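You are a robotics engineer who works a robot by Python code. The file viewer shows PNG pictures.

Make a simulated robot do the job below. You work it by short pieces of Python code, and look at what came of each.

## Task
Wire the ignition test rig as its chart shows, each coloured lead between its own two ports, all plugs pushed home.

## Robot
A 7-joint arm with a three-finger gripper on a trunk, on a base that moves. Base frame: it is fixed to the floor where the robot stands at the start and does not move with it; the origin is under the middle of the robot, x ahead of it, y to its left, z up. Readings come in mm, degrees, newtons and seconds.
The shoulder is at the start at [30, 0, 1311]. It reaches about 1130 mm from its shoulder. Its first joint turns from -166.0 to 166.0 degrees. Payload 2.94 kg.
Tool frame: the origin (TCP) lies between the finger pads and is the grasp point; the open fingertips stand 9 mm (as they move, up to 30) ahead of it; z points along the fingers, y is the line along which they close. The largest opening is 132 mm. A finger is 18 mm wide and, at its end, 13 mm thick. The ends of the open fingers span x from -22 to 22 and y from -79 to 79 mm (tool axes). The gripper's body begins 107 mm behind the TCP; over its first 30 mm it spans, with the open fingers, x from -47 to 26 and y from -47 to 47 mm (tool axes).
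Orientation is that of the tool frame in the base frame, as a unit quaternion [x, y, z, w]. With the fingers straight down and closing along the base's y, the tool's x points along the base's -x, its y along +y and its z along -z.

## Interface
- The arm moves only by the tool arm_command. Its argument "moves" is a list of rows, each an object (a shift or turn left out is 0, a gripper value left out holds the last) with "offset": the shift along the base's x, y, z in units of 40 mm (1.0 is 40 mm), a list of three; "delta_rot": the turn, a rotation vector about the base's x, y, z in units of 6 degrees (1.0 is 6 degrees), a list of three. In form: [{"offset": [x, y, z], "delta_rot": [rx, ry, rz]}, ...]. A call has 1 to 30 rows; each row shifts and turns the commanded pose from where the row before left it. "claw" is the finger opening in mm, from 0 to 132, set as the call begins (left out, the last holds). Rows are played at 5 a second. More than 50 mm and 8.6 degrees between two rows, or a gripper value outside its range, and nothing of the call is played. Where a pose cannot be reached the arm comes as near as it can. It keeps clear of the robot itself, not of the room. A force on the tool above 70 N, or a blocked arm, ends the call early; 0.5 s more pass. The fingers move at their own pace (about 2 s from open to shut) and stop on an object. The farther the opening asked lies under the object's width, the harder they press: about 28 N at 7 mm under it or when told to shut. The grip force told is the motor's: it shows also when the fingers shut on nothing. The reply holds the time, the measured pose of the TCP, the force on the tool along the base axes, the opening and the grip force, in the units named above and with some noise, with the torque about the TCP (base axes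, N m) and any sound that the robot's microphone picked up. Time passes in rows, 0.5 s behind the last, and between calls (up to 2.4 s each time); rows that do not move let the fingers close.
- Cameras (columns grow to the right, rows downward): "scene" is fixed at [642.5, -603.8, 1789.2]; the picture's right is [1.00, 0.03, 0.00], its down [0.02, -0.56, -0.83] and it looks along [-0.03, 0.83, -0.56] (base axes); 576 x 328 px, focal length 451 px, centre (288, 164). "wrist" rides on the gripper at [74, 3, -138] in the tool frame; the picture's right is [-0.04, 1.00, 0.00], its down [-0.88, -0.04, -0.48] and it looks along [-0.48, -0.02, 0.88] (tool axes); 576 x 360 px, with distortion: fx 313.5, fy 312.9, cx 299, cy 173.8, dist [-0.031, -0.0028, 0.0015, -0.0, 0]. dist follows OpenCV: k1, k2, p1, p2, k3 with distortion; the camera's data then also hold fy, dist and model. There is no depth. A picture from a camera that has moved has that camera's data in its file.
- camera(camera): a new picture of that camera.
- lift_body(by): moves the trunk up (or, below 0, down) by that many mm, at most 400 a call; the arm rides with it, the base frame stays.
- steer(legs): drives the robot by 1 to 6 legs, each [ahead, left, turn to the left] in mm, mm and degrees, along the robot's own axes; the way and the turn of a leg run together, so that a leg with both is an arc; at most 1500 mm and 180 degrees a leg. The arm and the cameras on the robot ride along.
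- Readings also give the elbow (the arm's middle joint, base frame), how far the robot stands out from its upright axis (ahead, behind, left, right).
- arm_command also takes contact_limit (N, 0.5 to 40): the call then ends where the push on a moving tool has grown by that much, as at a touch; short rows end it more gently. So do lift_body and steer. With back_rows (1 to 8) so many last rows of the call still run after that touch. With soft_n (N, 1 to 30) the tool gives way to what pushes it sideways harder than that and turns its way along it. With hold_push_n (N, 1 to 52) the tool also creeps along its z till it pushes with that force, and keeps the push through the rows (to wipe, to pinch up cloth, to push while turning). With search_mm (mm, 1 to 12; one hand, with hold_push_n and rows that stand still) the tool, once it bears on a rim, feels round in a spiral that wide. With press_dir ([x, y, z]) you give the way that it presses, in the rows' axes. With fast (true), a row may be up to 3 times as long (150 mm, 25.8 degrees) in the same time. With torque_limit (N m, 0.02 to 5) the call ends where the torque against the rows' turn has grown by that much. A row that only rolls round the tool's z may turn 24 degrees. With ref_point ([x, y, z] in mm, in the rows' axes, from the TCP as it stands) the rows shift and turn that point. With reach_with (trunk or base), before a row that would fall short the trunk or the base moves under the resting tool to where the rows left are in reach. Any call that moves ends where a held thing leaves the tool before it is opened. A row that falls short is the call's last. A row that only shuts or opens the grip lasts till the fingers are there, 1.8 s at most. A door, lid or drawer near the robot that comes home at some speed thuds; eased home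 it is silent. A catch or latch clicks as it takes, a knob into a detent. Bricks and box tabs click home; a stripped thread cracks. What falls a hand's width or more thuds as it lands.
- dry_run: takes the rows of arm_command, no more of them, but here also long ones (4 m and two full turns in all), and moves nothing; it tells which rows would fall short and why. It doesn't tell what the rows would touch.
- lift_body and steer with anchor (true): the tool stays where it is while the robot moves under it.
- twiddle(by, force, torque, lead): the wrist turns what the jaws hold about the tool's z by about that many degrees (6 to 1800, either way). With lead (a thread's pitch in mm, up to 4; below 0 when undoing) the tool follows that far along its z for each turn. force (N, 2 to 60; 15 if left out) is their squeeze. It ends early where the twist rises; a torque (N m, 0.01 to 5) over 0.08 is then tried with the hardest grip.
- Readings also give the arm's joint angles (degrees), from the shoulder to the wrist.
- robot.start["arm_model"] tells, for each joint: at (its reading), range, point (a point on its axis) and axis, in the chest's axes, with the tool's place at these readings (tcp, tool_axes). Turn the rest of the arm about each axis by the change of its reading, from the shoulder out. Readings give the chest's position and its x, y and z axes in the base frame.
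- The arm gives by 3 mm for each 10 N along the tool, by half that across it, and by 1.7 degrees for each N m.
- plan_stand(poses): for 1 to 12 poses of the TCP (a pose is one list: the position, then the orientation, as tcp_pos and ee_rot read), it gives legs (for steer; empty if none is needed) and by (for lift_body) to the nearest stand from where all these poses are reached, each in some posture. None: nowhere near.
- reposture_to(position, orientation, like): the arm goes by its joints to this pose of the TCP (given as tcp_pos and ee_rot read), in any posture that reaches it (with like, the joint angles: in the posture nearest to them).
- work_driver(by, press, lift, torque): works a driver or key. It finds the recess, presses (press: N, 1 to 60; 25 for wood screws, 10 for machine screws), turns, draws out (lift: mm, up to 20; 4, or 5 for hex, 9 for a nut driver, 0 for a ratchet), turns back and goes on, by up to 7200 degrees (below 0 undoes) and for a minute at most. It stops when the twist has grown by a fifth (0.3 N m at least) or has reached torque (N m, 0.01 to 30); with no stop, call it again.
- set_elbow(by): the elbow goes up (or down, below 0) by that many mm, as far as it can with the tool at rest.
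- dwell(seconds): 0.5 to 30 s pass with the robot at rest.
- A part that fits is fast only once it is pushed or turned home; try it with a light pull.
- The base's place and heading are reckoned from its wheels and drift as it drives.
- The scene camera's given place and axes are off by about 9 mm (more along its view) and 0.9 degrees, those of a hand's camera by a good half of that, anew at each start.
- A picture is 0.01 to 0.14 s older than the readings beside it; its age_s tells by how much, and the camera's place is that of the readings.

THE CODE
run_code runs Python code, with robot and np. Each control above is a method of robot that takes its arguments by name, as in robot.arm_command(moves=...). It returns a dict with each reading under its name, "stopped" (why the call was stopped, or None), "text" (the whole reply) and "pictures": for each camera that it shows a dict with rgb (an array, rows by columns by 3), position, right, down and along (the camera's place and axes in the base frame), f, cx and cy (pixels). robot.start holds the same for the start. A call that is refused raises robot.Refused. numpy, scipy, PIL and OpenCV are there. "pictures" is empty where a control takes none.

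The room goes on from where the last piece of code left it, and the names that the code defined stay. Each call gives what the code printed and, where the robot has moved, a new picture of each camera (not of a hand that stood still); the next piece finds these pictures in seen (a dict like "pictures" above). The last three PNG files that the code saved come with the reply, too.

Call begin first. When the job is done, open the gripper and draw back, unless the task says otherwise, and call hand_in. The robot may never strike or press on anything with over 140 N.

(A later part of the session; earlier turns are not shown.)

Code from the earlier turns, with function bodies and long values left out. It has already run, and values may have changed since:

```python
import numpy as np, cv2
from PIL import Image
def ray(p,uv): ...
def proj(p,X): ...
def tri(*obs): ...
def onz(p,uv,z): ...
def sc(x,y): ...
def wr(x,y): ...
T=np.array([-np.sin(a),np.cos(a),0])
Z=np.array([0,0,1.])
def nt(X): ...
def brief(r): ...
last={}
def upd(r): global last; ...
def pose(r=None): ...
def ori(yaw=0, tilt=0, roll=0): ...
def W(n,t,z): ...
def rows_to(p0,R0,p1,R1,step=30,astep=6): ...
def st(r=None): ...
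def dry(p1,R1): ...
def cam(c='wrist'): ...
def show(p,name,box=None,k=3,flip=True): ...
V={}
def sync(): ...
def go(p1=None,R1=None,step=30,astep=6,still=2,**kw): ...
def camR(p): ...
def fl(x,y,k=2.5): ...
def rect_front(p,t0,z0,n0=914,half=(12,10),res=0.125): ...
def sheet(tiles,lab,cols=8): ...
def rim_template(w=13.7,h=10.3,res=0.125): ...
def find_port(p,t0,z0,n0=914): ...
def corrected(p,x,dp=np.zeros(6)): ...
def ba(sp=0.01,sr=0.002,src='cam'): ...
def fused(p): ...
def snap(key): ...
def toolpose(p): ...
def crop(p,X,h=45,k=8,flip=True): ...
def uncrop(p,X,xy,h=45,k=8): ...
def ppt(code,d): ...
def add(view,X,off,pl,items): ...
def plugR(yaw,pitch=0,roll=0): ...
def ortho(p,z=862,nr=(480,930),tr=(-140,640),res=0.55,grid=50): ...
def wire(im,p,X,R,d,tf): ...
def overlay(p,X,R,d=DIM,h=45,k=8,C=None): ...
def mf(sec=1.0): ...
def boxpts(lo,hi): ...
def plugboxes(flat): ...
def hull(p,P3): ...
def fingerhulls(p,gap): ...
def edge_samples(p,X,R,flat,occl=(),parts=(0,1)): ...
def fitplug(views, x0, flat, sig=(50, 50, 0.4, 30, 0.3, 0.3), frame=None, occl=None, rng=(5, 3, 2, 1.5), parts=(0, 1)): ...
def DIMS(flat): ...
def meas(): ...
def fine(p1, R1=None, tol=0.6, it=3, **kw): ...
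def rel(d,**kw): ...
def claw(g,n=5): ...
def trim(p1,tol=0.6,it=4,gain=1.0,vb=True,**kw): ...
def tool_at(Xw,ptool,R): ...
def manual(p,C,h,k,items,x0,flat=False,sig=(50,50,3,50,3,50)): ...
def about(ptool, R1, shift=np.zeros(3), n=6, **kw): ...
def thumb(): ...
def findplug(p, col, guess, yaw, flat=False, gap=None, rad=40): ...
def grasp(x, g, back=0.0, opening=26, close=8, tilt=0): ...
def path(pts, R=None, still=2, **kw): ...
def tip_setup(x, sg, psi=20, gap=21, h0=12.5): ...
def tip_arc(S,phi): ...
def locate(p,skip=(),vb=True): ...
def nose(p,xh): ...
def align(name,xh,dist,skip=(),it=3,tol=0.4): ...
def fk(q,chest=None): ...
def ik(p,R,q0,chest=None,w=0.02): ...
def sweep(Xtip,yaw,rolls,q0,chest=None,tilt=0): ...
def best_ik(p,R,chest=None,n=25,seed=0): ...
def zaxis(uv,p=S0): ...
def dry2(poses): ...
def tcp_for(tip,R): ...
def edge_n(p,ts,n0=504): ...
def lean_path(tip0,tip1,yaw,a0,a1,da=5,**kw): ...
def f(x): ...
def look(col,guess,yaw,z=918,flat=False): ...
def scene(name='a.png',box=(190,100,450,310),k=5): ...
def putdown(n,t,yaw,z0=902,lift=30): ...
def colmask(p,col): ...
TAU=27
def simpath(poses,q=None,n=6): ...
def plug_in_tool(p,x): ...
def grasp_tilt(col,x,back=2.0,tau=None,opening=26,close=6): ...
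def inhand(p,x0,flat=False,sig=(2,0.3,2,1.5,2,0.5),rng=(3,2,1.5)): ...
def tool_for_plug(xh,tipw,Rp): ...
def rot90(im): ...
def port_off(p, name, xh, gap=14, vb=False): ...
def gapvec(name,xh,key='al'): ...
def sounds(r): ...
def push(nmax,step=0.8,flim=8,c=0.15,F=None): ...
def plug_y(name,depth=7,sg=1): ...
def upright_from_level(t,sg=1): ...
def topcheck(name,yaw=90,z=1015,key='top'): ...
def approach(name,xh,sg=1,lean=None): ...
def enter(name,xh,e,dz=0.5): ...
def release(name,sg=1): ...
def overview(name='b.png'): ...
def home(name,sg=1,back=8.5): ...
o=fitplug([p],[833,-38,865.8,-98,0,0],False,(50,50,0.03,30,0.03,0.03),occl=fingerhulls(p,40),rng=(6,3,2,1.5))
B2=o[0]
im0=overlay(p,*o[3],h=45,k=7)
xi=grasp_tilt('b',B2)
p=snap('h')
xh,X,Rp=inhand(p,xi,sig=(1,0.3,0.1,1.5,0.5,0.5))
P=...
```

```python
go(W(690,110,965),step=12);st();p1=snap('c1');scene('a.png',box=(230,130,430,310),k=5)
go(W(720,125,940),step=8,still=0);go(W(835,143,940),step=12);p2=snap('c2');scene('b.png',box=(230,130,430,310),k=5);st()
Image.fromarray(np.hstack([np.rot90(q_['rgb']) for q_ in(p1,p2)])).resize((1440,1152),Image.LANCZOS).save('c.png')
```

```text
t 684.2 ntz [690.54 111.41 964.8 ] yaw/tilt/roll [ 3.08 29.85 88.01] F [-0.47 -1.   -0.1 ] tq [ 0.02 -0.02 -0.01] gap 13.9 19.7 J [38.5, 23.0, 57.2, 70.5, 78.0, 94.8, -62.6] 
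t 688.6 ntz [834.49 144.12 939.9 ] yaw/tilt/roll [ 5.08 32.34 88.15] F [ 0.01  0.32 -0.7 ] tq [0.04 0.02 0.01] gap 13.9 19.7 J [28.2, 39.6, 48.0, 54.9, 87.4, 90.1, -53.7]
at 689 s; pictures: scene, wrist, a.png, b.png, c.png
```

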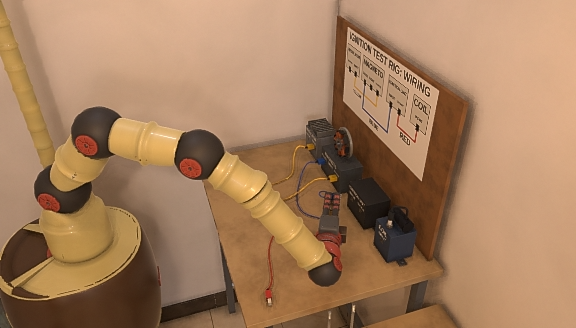

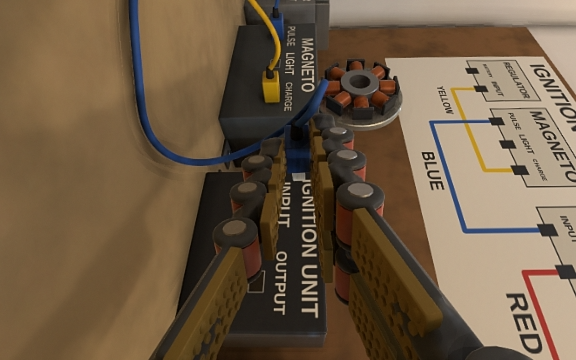

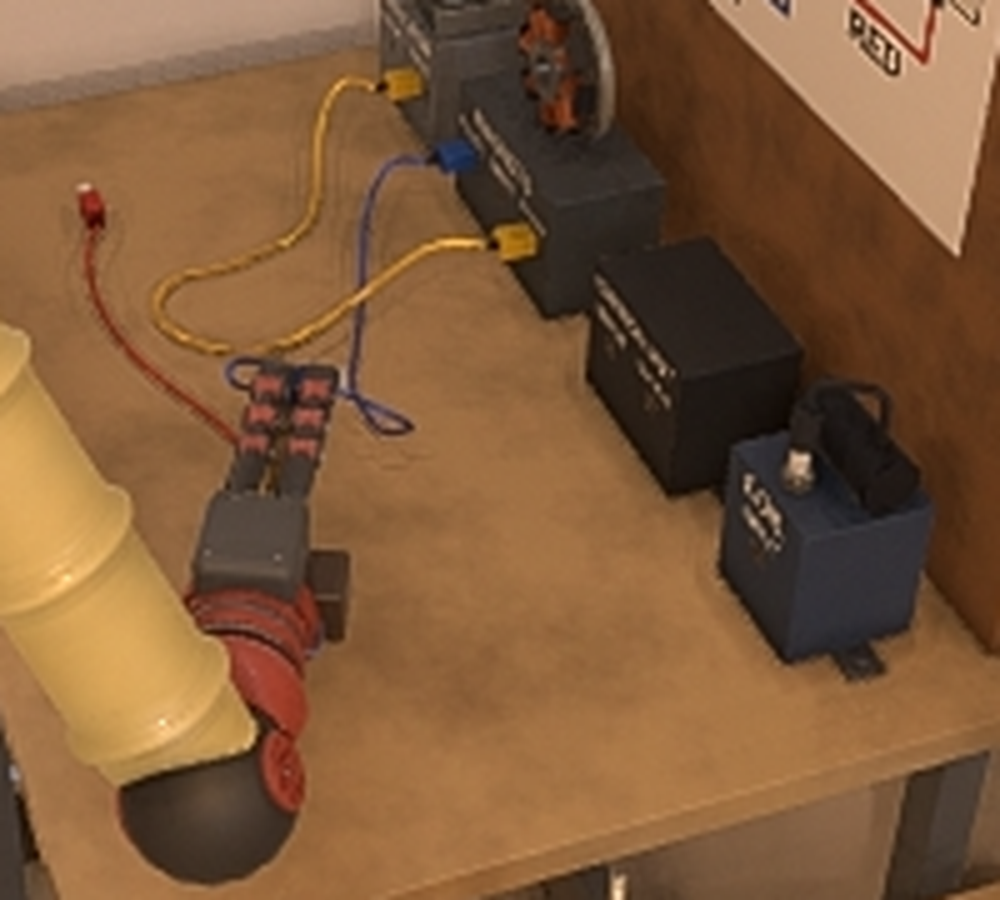

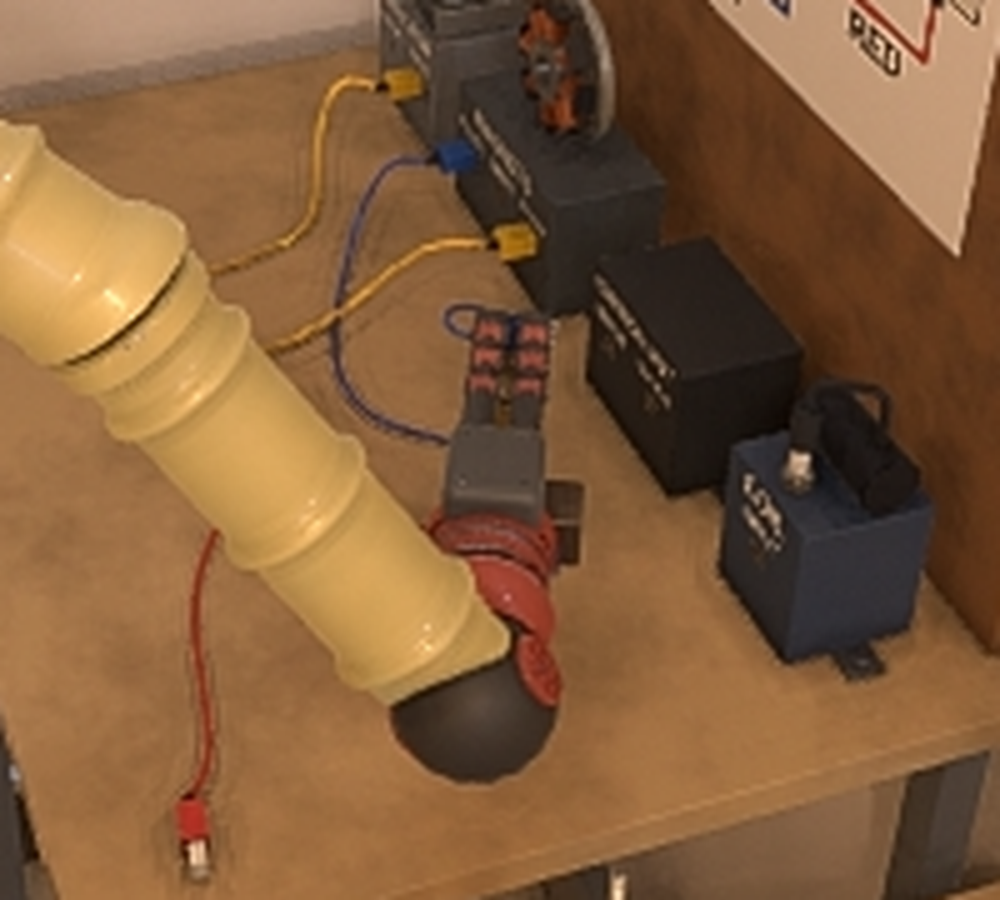

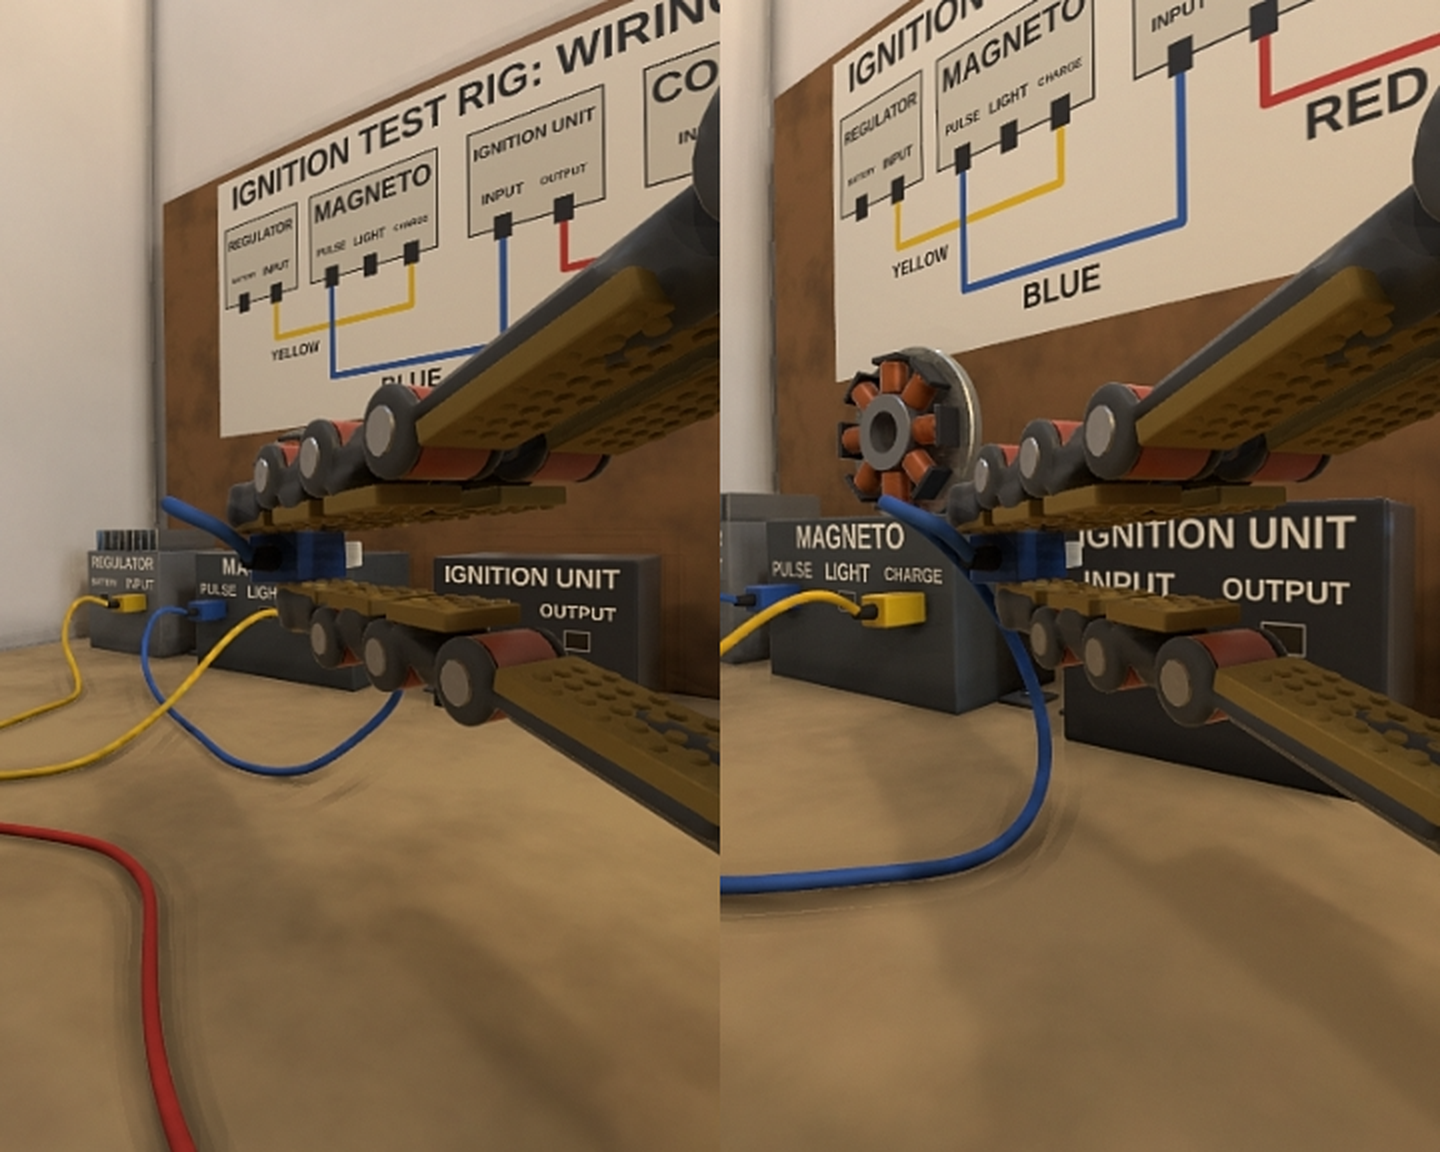

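```python
xh,e=approach('iin',xh)
def upr(p,name='c.png'): Image.fromarray(np.rot90(p['rgb'])).resize((720,1152),Image.LANCZOS).save(name)
upr(V['al']);scene('b.png',box=(270,150,400,290),k=7)
```

```text
in hand [  0.26  -0.14 -34.79  -0.74  26.73  -0.75] rms 0.37 n 128
t 692.2 ntz [851.67 143.02 910.9 ] yaw/tilt/roll [14.8  41.58 88.04] F [-0.08 -0.5  -0.7 ] tq [-0.02 -0.    0.04] gap 13.9 20.2 J [27.6, 45.5, 46.1, 50.5, 87.6, 90.1, -53.8] 
[ 0.23  0.14 -0.2 ]
  in hand [  0.34  -0.22 -34.78  -0.6   26.75  -1.14] rms 0.36 n 126
  port-nose [21.64 -0.77  0.69] fit 0.75 port shift [0.   1.75 2.5 ]
  port-nose [12.52 -0.89 -0.19] fit 0.77 port shift [0.   1.88 2.25]
  port-nose [ 5.65 -0.13 -0.66] fit 0.81 port shift [0.  2.5 2.5]
t 695.3 ntz [868.25 143.2  911.7 ] yaw/tilt/roll [14.8  41.58 88.04] F [-0.4   0.36  0.1 ] tq [-0.04  0.   -0.02] gap 13.9 19.7 J [26.9, 47.7, 44.2, 48.4, 88.0, 89.8, -52.0]
at 695 s; pictures: scene, wrist, a.png, c.png, b.png
```

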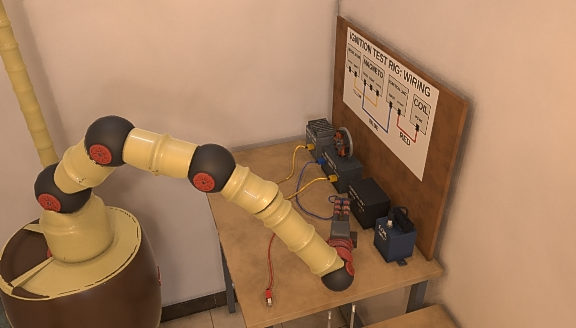

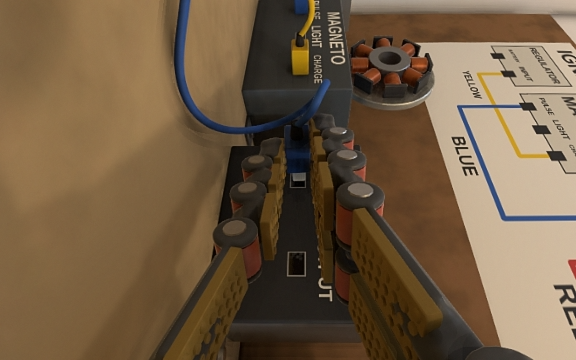

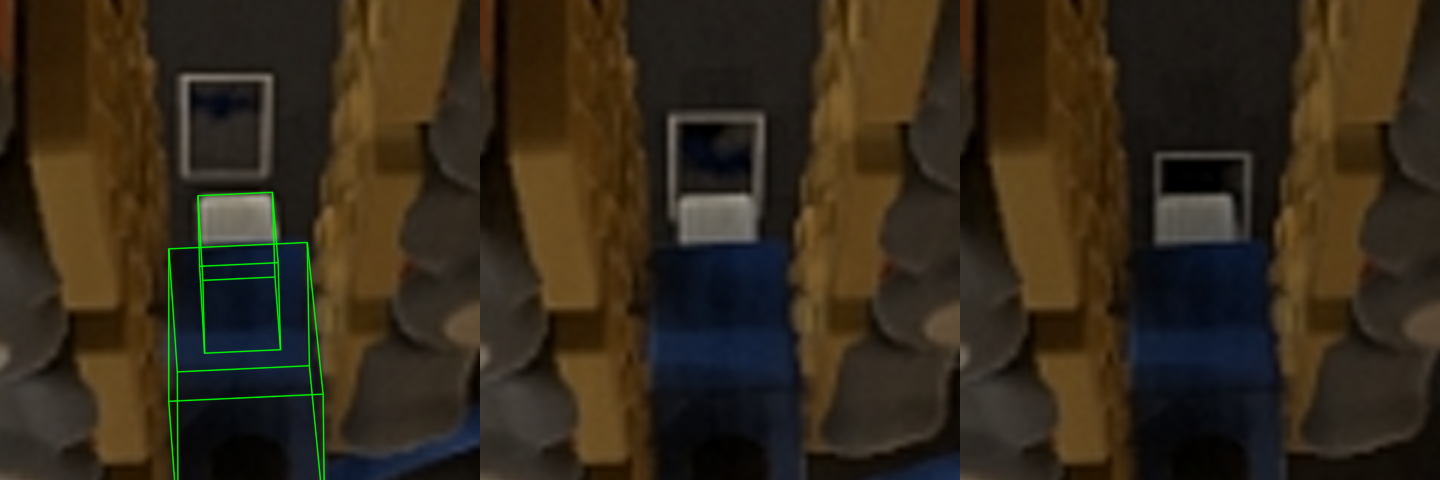

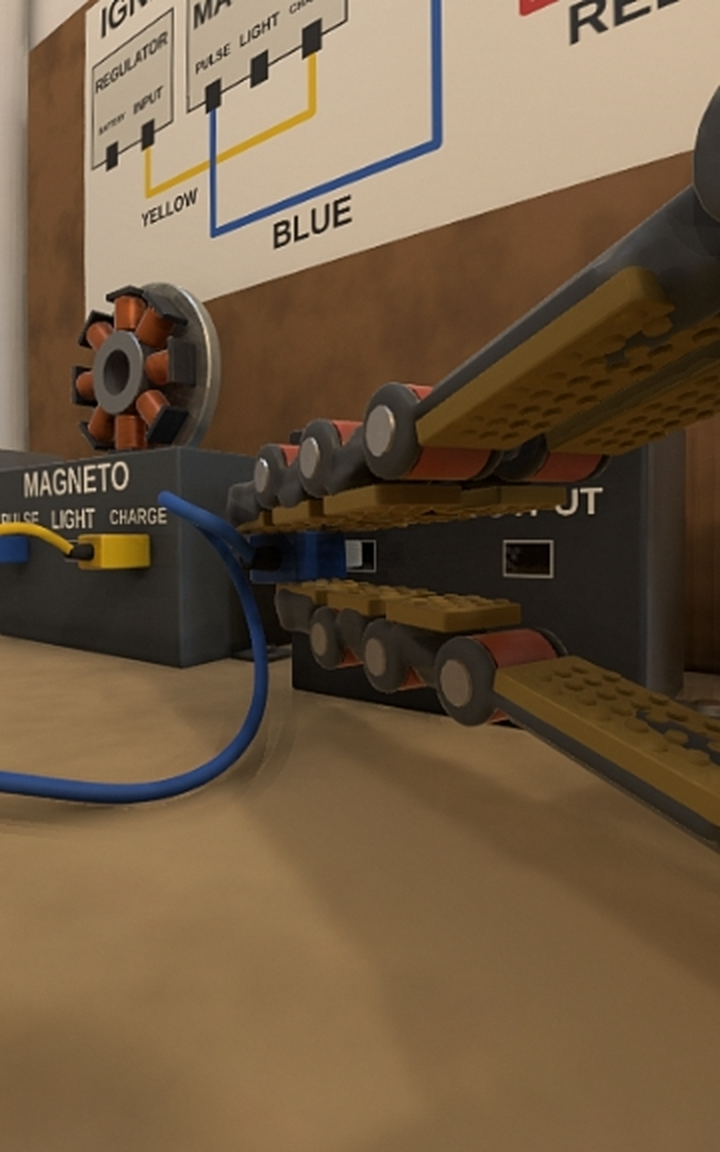

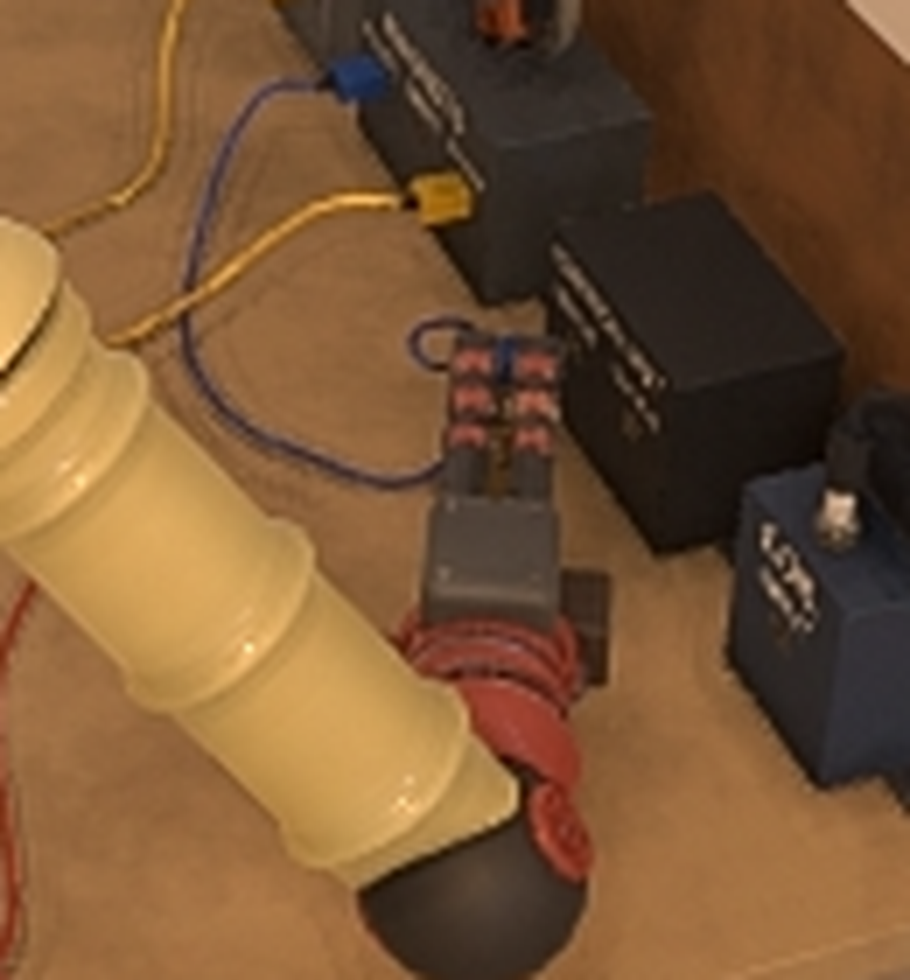

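```python
im,d=enter('iin',xh,e,dz=0.1);Image.fromarray(im).save('a.png')
```

```text
t 698.8 ntz [876.21 142.83 910.8 ] yaw/tilt/roll [14.8  41.58 88.04] F [ 0.51  0.24 -0.7 ] tq [0.01 0.01 0.01] gap 13.9 19.8 J [26.6, 48.9, 43.4, 47.3, 88.3, 89.6, -51.2] 
  cmd [876.2  141.56 911.15] at [876.87 143.76 910.  ] F [-0.17 -0.05 -0.02] tq [-0.02 -0.02  0.01]
  cmd [877.   141.56 911.15] at [877.29 144.03 910.  ] F [ 0.17 -0.04 -0.29] tq [-0.05  0.02 -0.03]
  cmd [877.8  141.56 911.15] at [877.3  144.35 910.8 ] F [-2.04 -0.4  -0.25] tq [ 0.04 -0.    0.05]
  cmd [878.6  141.56 911.15] at [879.08 143.38 911.2 ] F [-3.76  0.04 -0.29] tq [ 0.03 -0.    0.06]
  cmd [879.4  141.56 911.15] at [879.65 143.48 911.2 ] F [-4.28 -1.08 -0.09] tq [ 0.01 -0.03  0.09]
  cmd [880.2  141.4  911.15] at [879.33 144.35 910.  ] F [-4.41 -1.57  0.11] tq [0.02 0.02 0.05]
  cmd [881.   141.16 911.15] at [878.42 143.62 910.  ] F [-5.33  0.18  0.92] tq [ 0.03 -0.02  0.17]
  cmd [881.8  141.16 911.28] at [881.29 143.31 911.7 ] F [-4.58  0.91  1.17] tq [ 0.06 -0.01  0.15]
  cmd [882.6  141.3  911.46] at [882.04 144.2  910.8 ] F [-6.32  1.19  0.54] tq [ 0.06 -0.04  0.19]
  cmd [883.4  141.48 911.46] at [882.14 144.17 910.9 ] F [-8.02  0.93 -0.56] tq [ 0.02 -0.02  0.21]
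  cmd [884.2  141.62 911.46] at [882.14 144.17 910.9 ] F [-7.83  0.88 -0.8 ] tq [ 0.   -0.02  0.18]
  cmd [885.   141.75 911.34] at [882.1  144.07 910.9 ] F [-11.29  -0.    -0.71] tq [-0.01 -0.05  0.27]
nose [8.64 3.13 2.36]
at 710 s; pictures: scene, wrist, a.png
```

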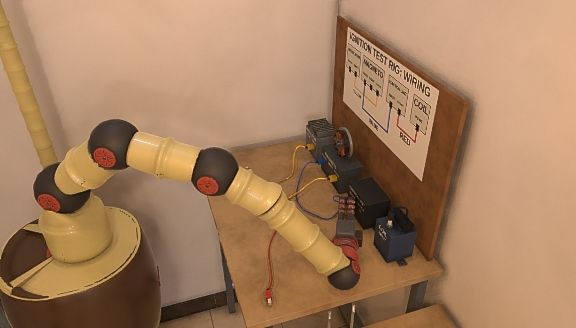

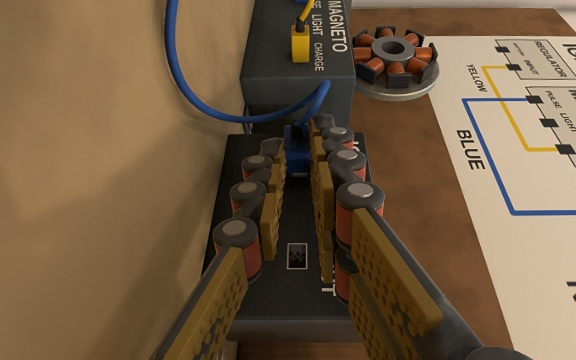

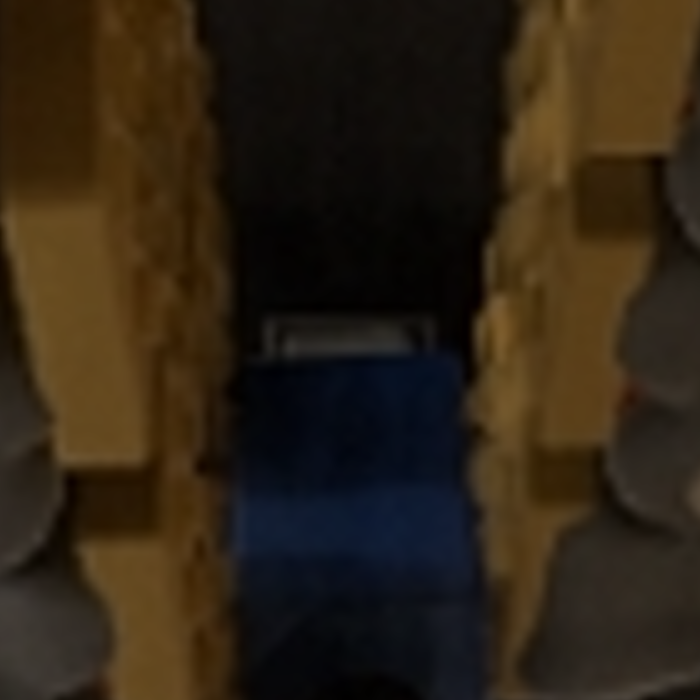

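```python
home('iin')
```

```text
[-3.41  0.4   0.76]
  plug in tool [  9.9   -0.65 -26.67  -0.36  32.99   0.54] rms 0.35
  plug in tool [ 11.33   0.3  -26.82  -0.08  28.62   0.47] rms 0.49
t 718.6 ntz [875.14 156.44 909.6 ] yaw/tilt/roll [ 3.2  29.73 87.83] F [-1.13  0.41  0.7 ] tq [ 0.02 -0.01  0.03] gap 13.9 18.2 J [25.7, 47.9, 44.0, 48.4, 88.7, 88.9, -51.8] 
[-0.92  0.77  0.39]
  cmd [874.8  153.86 910.78] at [874.82 156.13 911.3 ] F [-0.82  1.27  0.16] tq [-0.05  0.09  0.06]
  cmd [875.6  154.05 910.78] at [874.88 156.   911.2 ] F [-3.63  1.32 -0.14] tq [-0.01  0.06  0.11]
  cmd [876.4  154.25 910.78] at [874.97 155.97 911.2 ] F [-4.53  0.69 -0.23] tq [-0.01  0.04  0.14]
  cmd [877.2  154.36 910.78] at [874.1 156.5 910.8] F [-6.27  1.5   0.41] tq [-0.01 -0.01  0.15]
  cmd [878.   154.58 910.78] at [874.64 156.51 910.8 ] F [-7.51  0.26  0.63] tq [ 0.04 -0.03  0.14]
  cmd [878.8  154.58 910.88] at [876.48 156.58 909.4 ] F [-9.62  0.56  0.62] tq [-0.01 -0.05  0.17]
  cmd [879.6  154.58 910.97] at [876.79 156.58 909.3 ] F [-11.12   0.29   0.73] tq [ 0.02 -0.02  0.21]
  cmd [880.4  154.58 911.08] at [876.89 156.54 909.3 ] F [-11.12   0.24   0.67] tq [ 0.03 -0.    0.26]
  cmd [881.2  154.58 911.18] at [878.9  156.23 910.3 ] F [-9.32  0.87  0.32] tq [ 0.04 -0.07  0.16]
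  >> heard: snap
  cmd [882.   154.71 911.18] at [881.25 155.36 911.2 ] F [-9.06  0.84  0.38] tq [0.02 0.02 0.2 ]
  cmd [882.8  154.84 911.18] at [881.76 156.45 910.7 ] F [-9.63  0.4  -1.65] tq [-0.01  0.03  0.2 ]
  cmd [883.6  154.84 910.93] at [881.85 156.42 910.8 ] F [-11.32   0.26   0.26] tq [-0.01  0.06  0.23]
  cmd [884.4  154.84 910.93] at [881.95 156.38 910.6 ] F [-11.55   0.48   0.13] tq [ 0.02 -0.02  0.22]
  cmd [885.2  154.84 910.93] at [882.   156.26 910.5 ] F [-14.33   1.04   1.83] tq [ 0.02 -0.05  0.34]
  cmd [886.   154.99 911.21] at [881.85 156.42 910.5 ] F [-19.34   0.09   2.35] tq [ 0.01 -0.08  0.37]
at 733 s; pictures: scene, wrist, a.png
```

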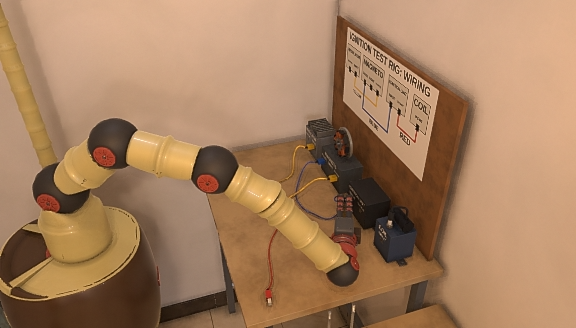

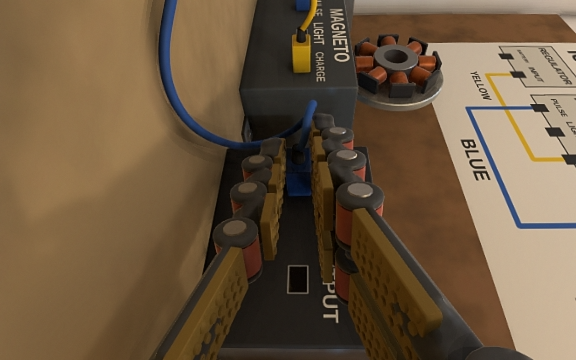

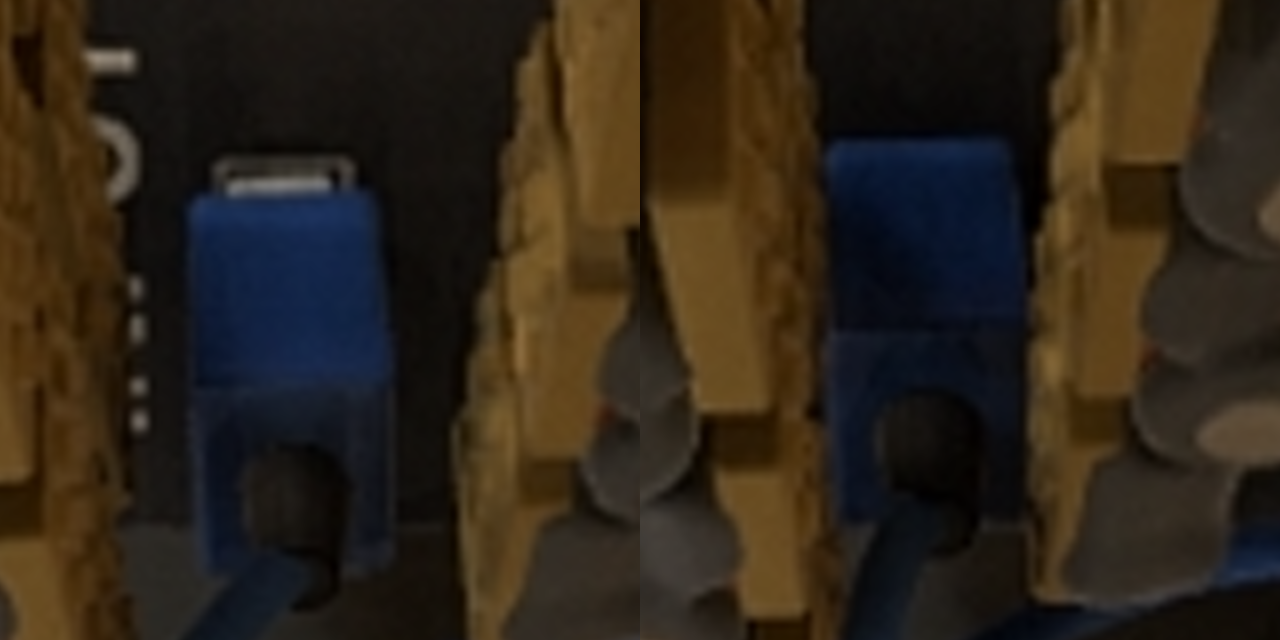

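```python
release('iin')
Image.fromarray(topcheck('iin',yaw=90,z=1005)).resize((750,900)).save('a.png')
go(W(820,200,1060),ori(90,0),still=0)
p=overview()
```

```text
[-4.07 -0.99  1.49]
t 745.4 ntz [ 780.85  102.58 1051.1 ] yaw/tilt/roll [ 0.19  0.23 -0.04] F [ 0.34 -0.23 -0.3 ] tq [-0.01 -0.02  0.03] gap 23.9 0.0 J [9.9, 13.7, 35.7, 63.4, 0.0, 66.7, -11.3] 
[ 904.25  132.59 1139.74]
at 759 s; pictures: scene, wrist, a.png, b.png
```

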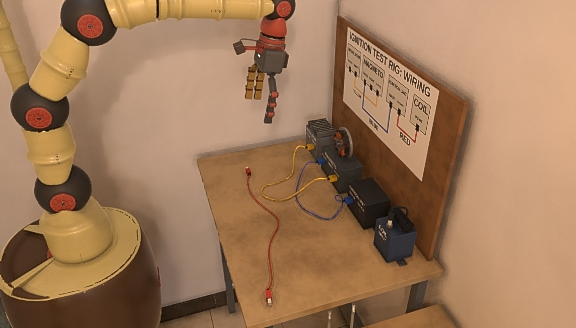

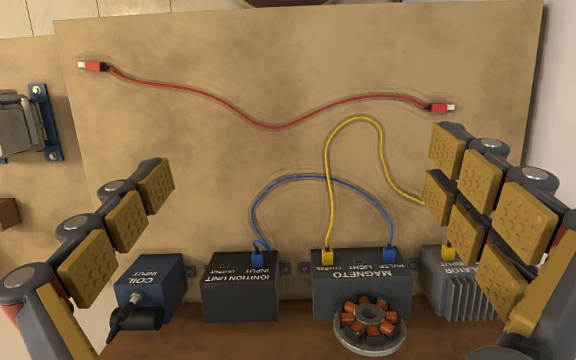

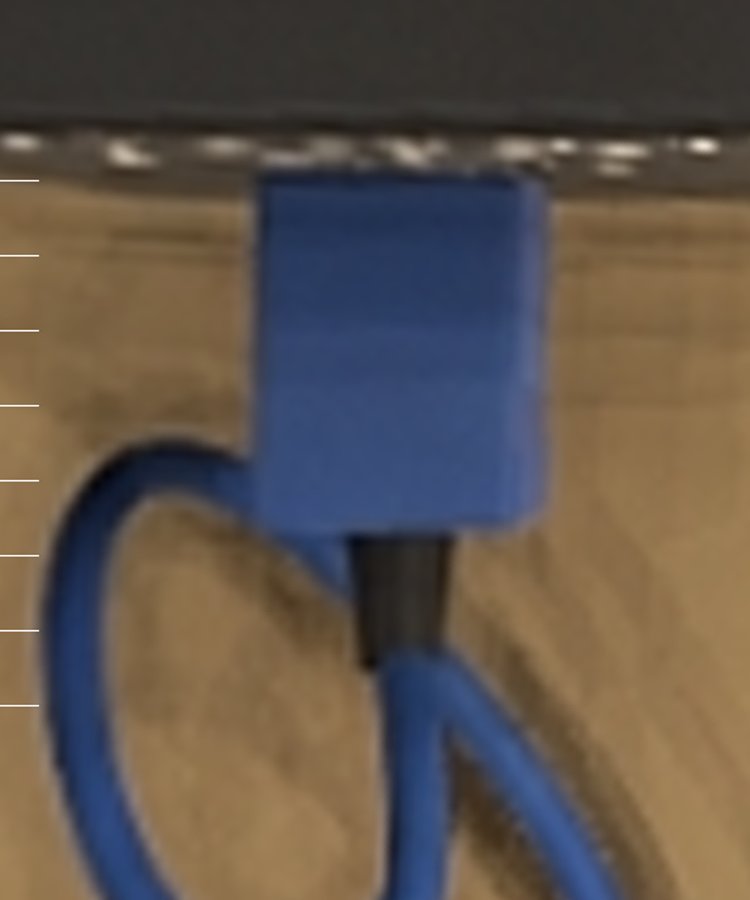

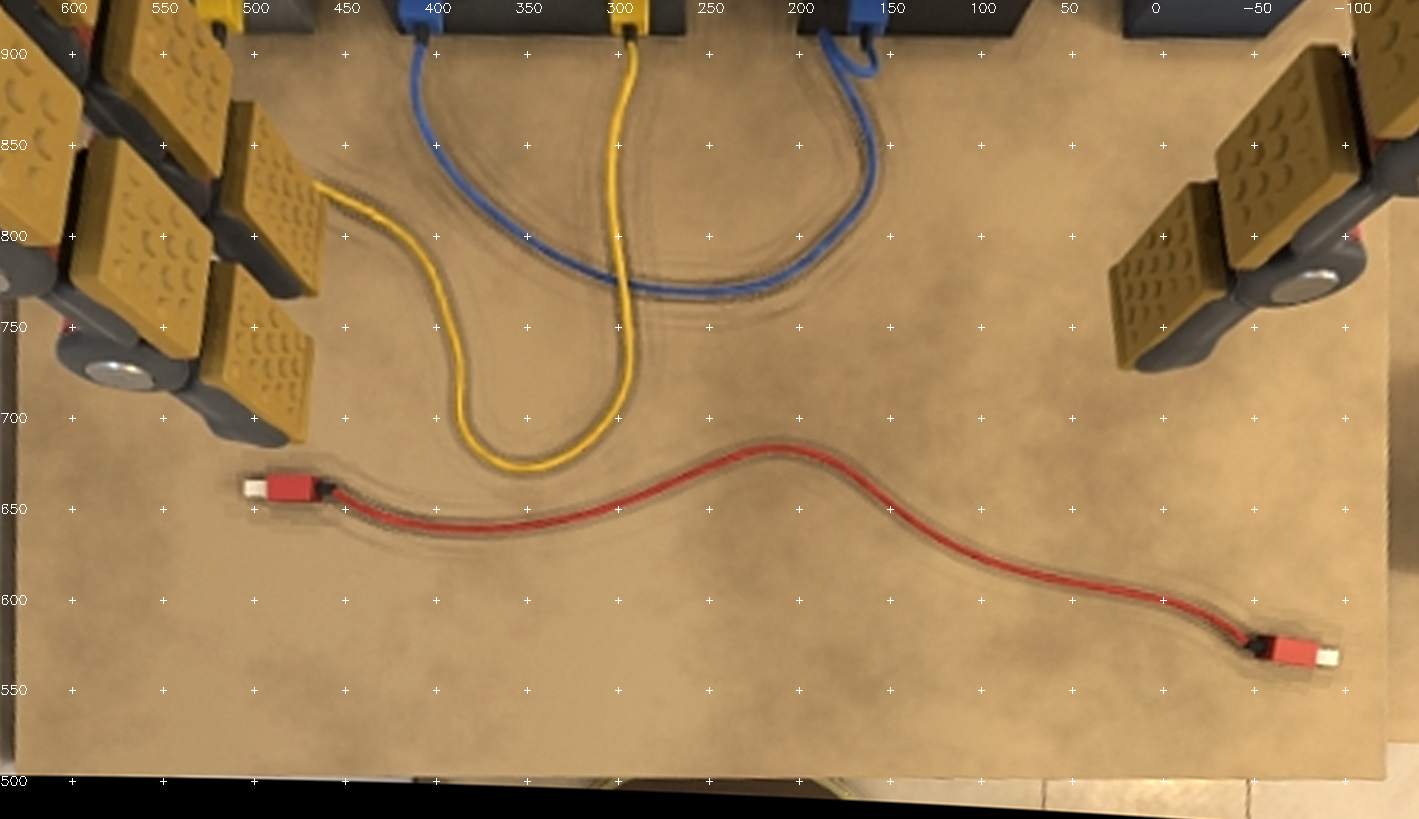

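```python
go(W(660,450,1000),ori(88,0),claw=40,still=0)
o=look('r',[662,474],90);R2=o[0]
assert o[1]<0.65 and o[2]>100
xi=grasp_tilt('r',R2)
rel(Z*25-T*8,step=8);st();p=snap('h');xh,X,Rp=inhand(p,xi,sig=(1,0.3,0.1,1.5,0.5,0.5))
Image.fromarray(np.hstack([crop(p,X,45,7),overlay(p,X,Rp,h=45,k=7)])).save('a.png')
P=[(W(640,400,980),ori(85,TAU)),(W(660,260,1010),ori(50,TAU,5)),(W(750,130,1000),ori(15,TAU,30)),(W(815,90,990),ori(0,TAU,60)),(W(835,86,965),ori(0,TAU,88)),(W(883,87,910),ori(0,TAU,88))]
simpath(P);dry2(P)
```

```text
plug [663.17 475.06 865.8   89.93   0.     0.  ] rms 0.21 n 133 iou 0.81 d 3
  refit [663.72 477.3  865.8   90.26  -0.     0.  ] 0.17289832227587285 127
STOPPED stopped in row 7: the force on the tool changed by as much as was asked; the commanded pose now lies on the row's line, as far along as the tool got
  touch at 1.7573801558036166
  before closing [  1.09  -0.01 -34.97  -0.1   26.93  -0.14] 0.18239504125821004 126
t 772.3 ntz [663.79 460.95 897.6 ] yaw/tilt/roll [90.39 26.98  0.26] F [-0.54 -0.02  0.3 ] tq [ 0.03 -0.   -0.01] gap 14.0 22.3 J [-13.1, 3.9, 52.1, 81.6, 40.0, 43.8, -108.1] 
t 773.6 ntz [663.21 452.42 920.8 ] yaw/tilt/roll [90.21 27.05  0.2 ] F [-0.15  0.16  0.2 ] tq [-0.03 -0.01 -0.02] gap 14.0 22.1 J [-12.2, 2.6, 51.0, 82.7, 39.0, 45.3, -107.5] 
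  in hand [  0.47  -0.05 -34.97  -0.38  26.88   0.16] rms 0.31 n 126
[  -7.    7.   26.  105.   40.   44. -109.] err 0.0 minJ6 43 wrist [ 629.  279. 1219.] elbow [ 324.  247. 1498.]
[  8.   2.  24. 109.  41.  41. -89.] err 0.0 minJ6 41 wrist [ 598.  153. 1248.] elbow [ 285.  204. 1516.]
[ 24.  18.  24.  92.  51.  55. -66.] err 0.0 minJ6 44 wrist [ 663.  -17. 1207.] elbow [ 367.  121. 1462.]
[ 31.  34.  25.  78.  70.  72. -58.] err 0.0 minJ6 58 wrist [ 693. -117. 1109.] elbow [ 426.   50. 1380.]
[ 32.  50.  25.  67.  84.  93. -53.] err 0.0 minJ6 76 wrist [ 713. -153.  973.] elbow [ 473.    7. 1272.]
[ 30.  61.  24.  54.  86.  92. -49.] err 0.0 minJ6 92 wrist [ 761. -152.  918.] elbow [ 501.    8. 1199.]
every row is in reach
at 774 s; pictures: scene, wrist, a.png
```

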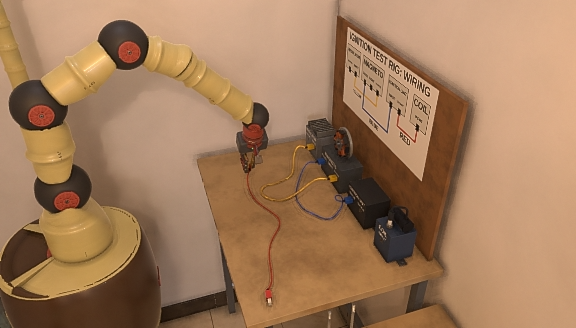

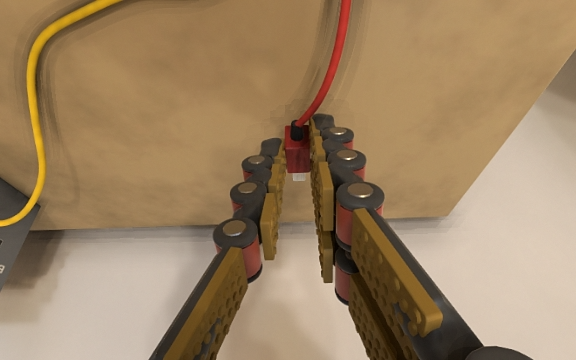

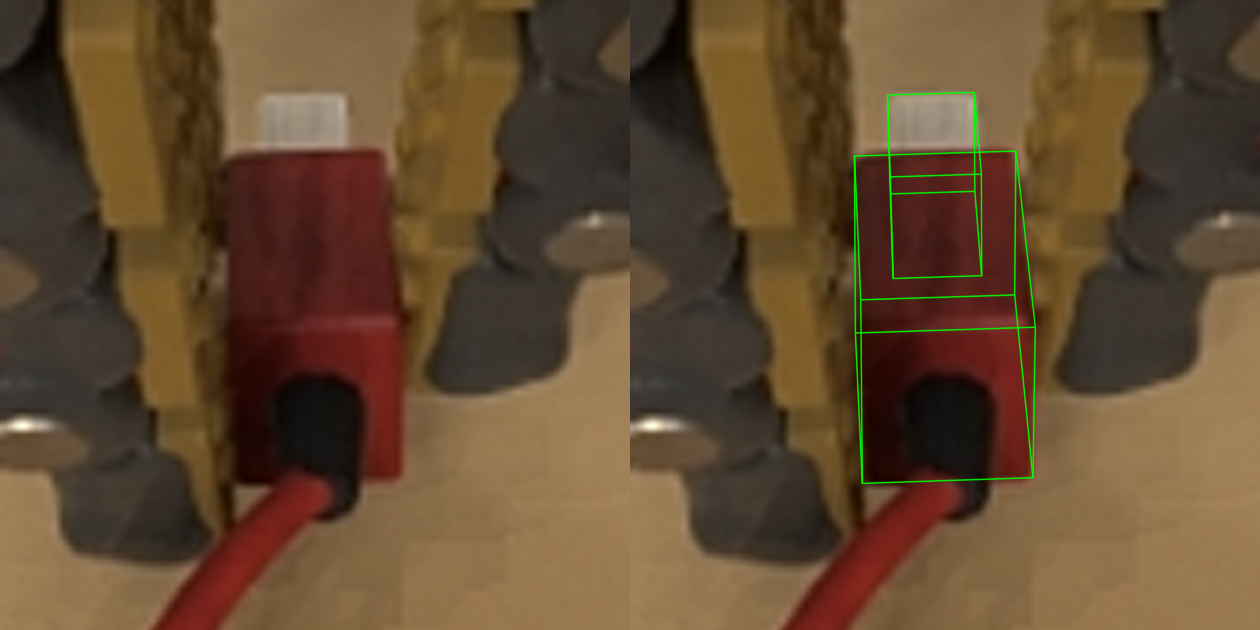

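```python
import inspect
print([ (np.round(nt(q),1)) for q,R in P])
print(xh)
```

```text
[array([640., 400., 980.]), array([ 660.,  260., 1010.]), array([ 750.,  130., 1000.]), array([815.,  90., 990.]), array([835.,  86., 965.]), array([883.,  87., 910.])]
[  0.47  -0.05 -34.97  -0.38  26.88   0.16]
at 774 s; pictures: none, as the robot has not moved
```

```python
for q,R in P[:-2]:
    r=go(q,R,step=18,astep=5,still=0)
    if r['stopped']: raise RuntimeError('stop')
go(*P[-2],step=20,astep=5);st();print(mf(0.5))
print(last['joint angles'])
```

```text
t 785.0 ntz [834.27  87.62 964.6 ] yaw/tilt/roll [-9.03 17.9  87.74] F [-0.32 -1.16  0.  ] tq [-0.01  0.04 -0.03] gap 14.0 22.2 J [32.3, 43.9, 37.1, 58.6, 83.6, 92.7, -50.8] 
[0.13 0.17 0.13]
[32.3, 43.9, 37.0, 58.5, 83.6, 92.7, -50.8]
at 785 s; pictures: scene, wrist
```

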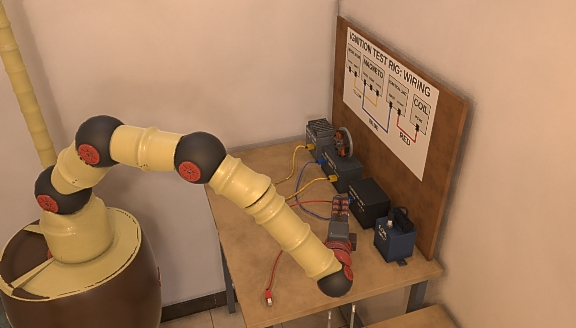

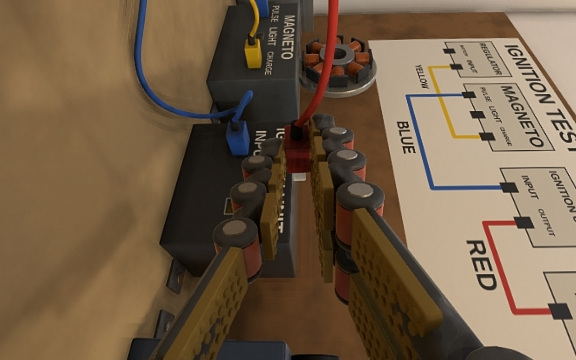

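```python
xh,e=approach('iout',xh)
print(e)
```

```text
in hand [  0.29  -0.2  -34.96  -0.2   26.49   0.  ] rms 0.55 n 126
t 789.2 ntz [849.86  85.4  910.7 ] yaw/tilt/roll [-9.03 17.9  87.74] F [0.27 0.43 0.3 ] tq [ 0.01  0.01 -0.02] gap 14.0 21.7 J [31.7, 52.1, 35.4, 52.7, 84.0, 92.2, -51.5] 
[-0.38  0.18 -0.04]
  in hand [  0.3   -0.15 -34.95   0.15  26.44  -0.35] rms 0.48 n 128
  port-nose [22.63  0.5   0.91] fit 0.85 port shift [0.   3.   2.38]
  port-nose [11.71 -1.63  0.57] fit 0.78 port shift [0.   2.25 2.5 ]
  port-nose [ 5.72 -0.7   0.74] fit 0.78 port shift [0.   1.5  2.38]
t 792.1 ntz [867.2   85.62 911.  ] yaw/tilt/roll [-9.03 17.9  87.74] F [-0.23 -1.2   0.3 ] tq [0.   0.01 0.  ] gap 14.0 21.4 J [31.1, 54.1, 33.9, 50.5, 84.6, 92.0, -49.8] 
[ 5.72 -0.7   0.74]
at 792 s; pictures: scene, wrist, a.png
```

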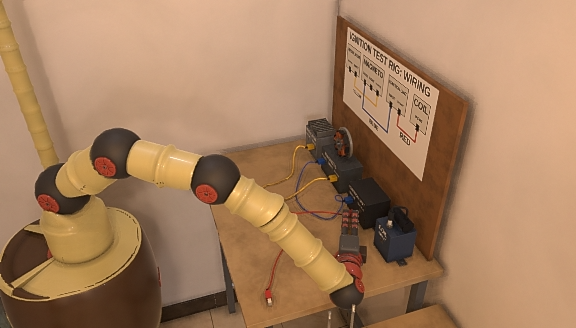

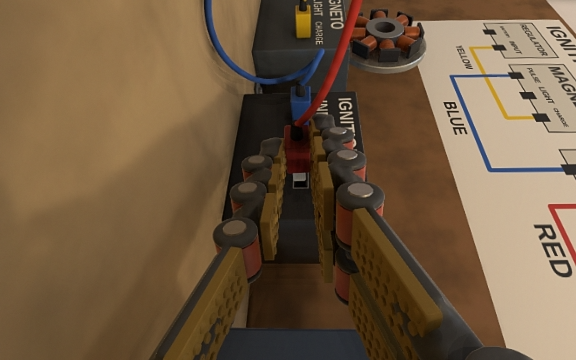

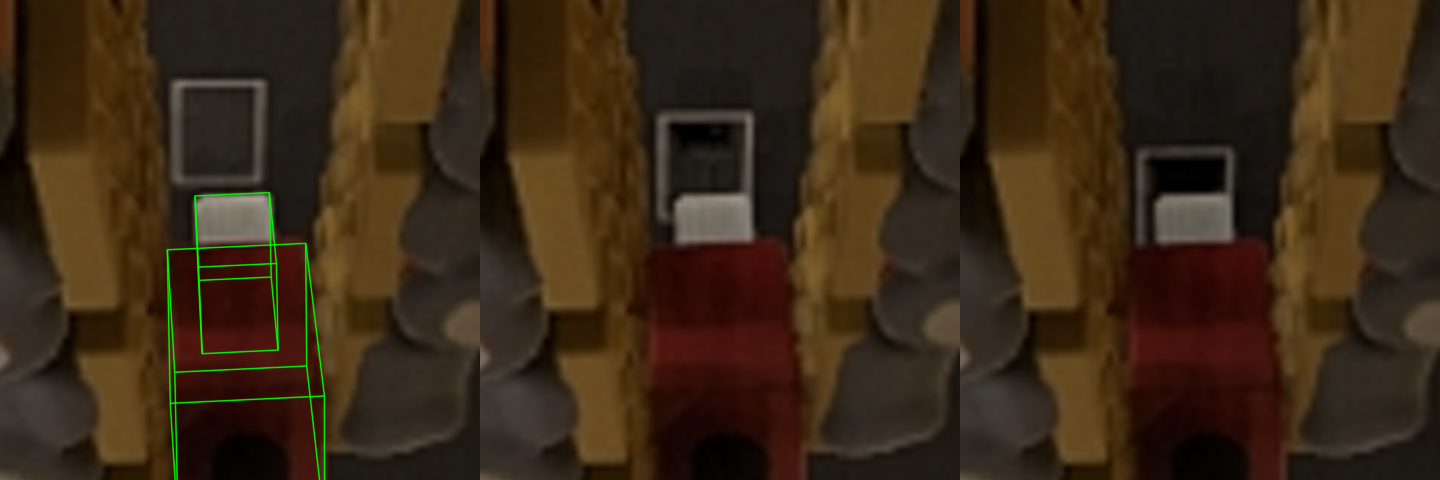

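```python
im,d=enter('iout',xh,e,dz=0.1)
Image.fromarray(im).save('a.png')
```

```text
t 795.6 ntz [876.11  85.22 909.7 ] yaw/tilt/roll [-9.03 17.9  87.74] F [ 0.14  0.38 -0.7 ] tq [-0.01  0.    0.02] gap 14.0 21.9 J [30.6, 55.4, 32.9, 49.3, 85.0, 91.8, -48.8] 
  cmd [876.22  83.65 912.98] at [877.52  84.7  911.1 ] F [-0.52  0.42 -0.39] tq [0.04 0.01 0.07]
  cmd [877.02  83.65 912.98] at [876.74  84.89 912.  ] F [-2.26  1.12 -1.03] tq [-0.    0.04  0.09]
  cmd [877.82  83.82 912.83] at [878.05  85.57 912.7 ] F [-3.54  1.08 -0.15] tq [ 0.02 -0.02  0.14]
  cmd [878.62  83.98 912.83] at [878.28  85.6  912.7 ] F [-2.84  1.7  -0.75] tq [0.01 0.03 0.13]
  cmd [879.42  84.23 912.72] at [877.49  84.61 911.5 ] F [-4.04  0.49  0.08] tq [ 0.02 -0.02  0.13]
  cmd [880.22  84.23 912.72] at [879.13  85.6  911.8 ] F [-4.61  0.61  0.84] tq [0.04 0.02 0.12]
  cmd [881.02  84.33 912.84] at [880.82  85.84 910.7 ] F [-4.09 -0.47 -0.47] tq [0.   0.04 0.07]
  cmd [881.82  84.33 912.84] at [881.13  85.83 910.7 ] F [-4.07  0.11 -0.32] tq [0.02 0.02 0.09]
  cmd [882.62  84.33 912.84] at [881.32  85.76 910.7 ] F [-4.46  0.12 -0.51] tq [0.05 0.03 0.12]
  cmd [883.42  84.33 912.84] at [881.32  85.76 910.7 ] F [-4.21 -0.07 -0.56] tq [0.01 0.02 0.11]
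  cmd [884.22  84.33 912.84] at [881.5   85.37 912.4 ] F [-7.4   0.8  -0.15] tq [-0.04 -0.03  0.23]
  cmd [885.02  84.45 912.84] at [881.65  85.21 912.4 ] F [-11.77   0.33   0.37] tq [ 0.   -0.08  0.22]
nose [8.4  3.28 2.86]
at 807 s; pictures: scene, wrist, a.png
```

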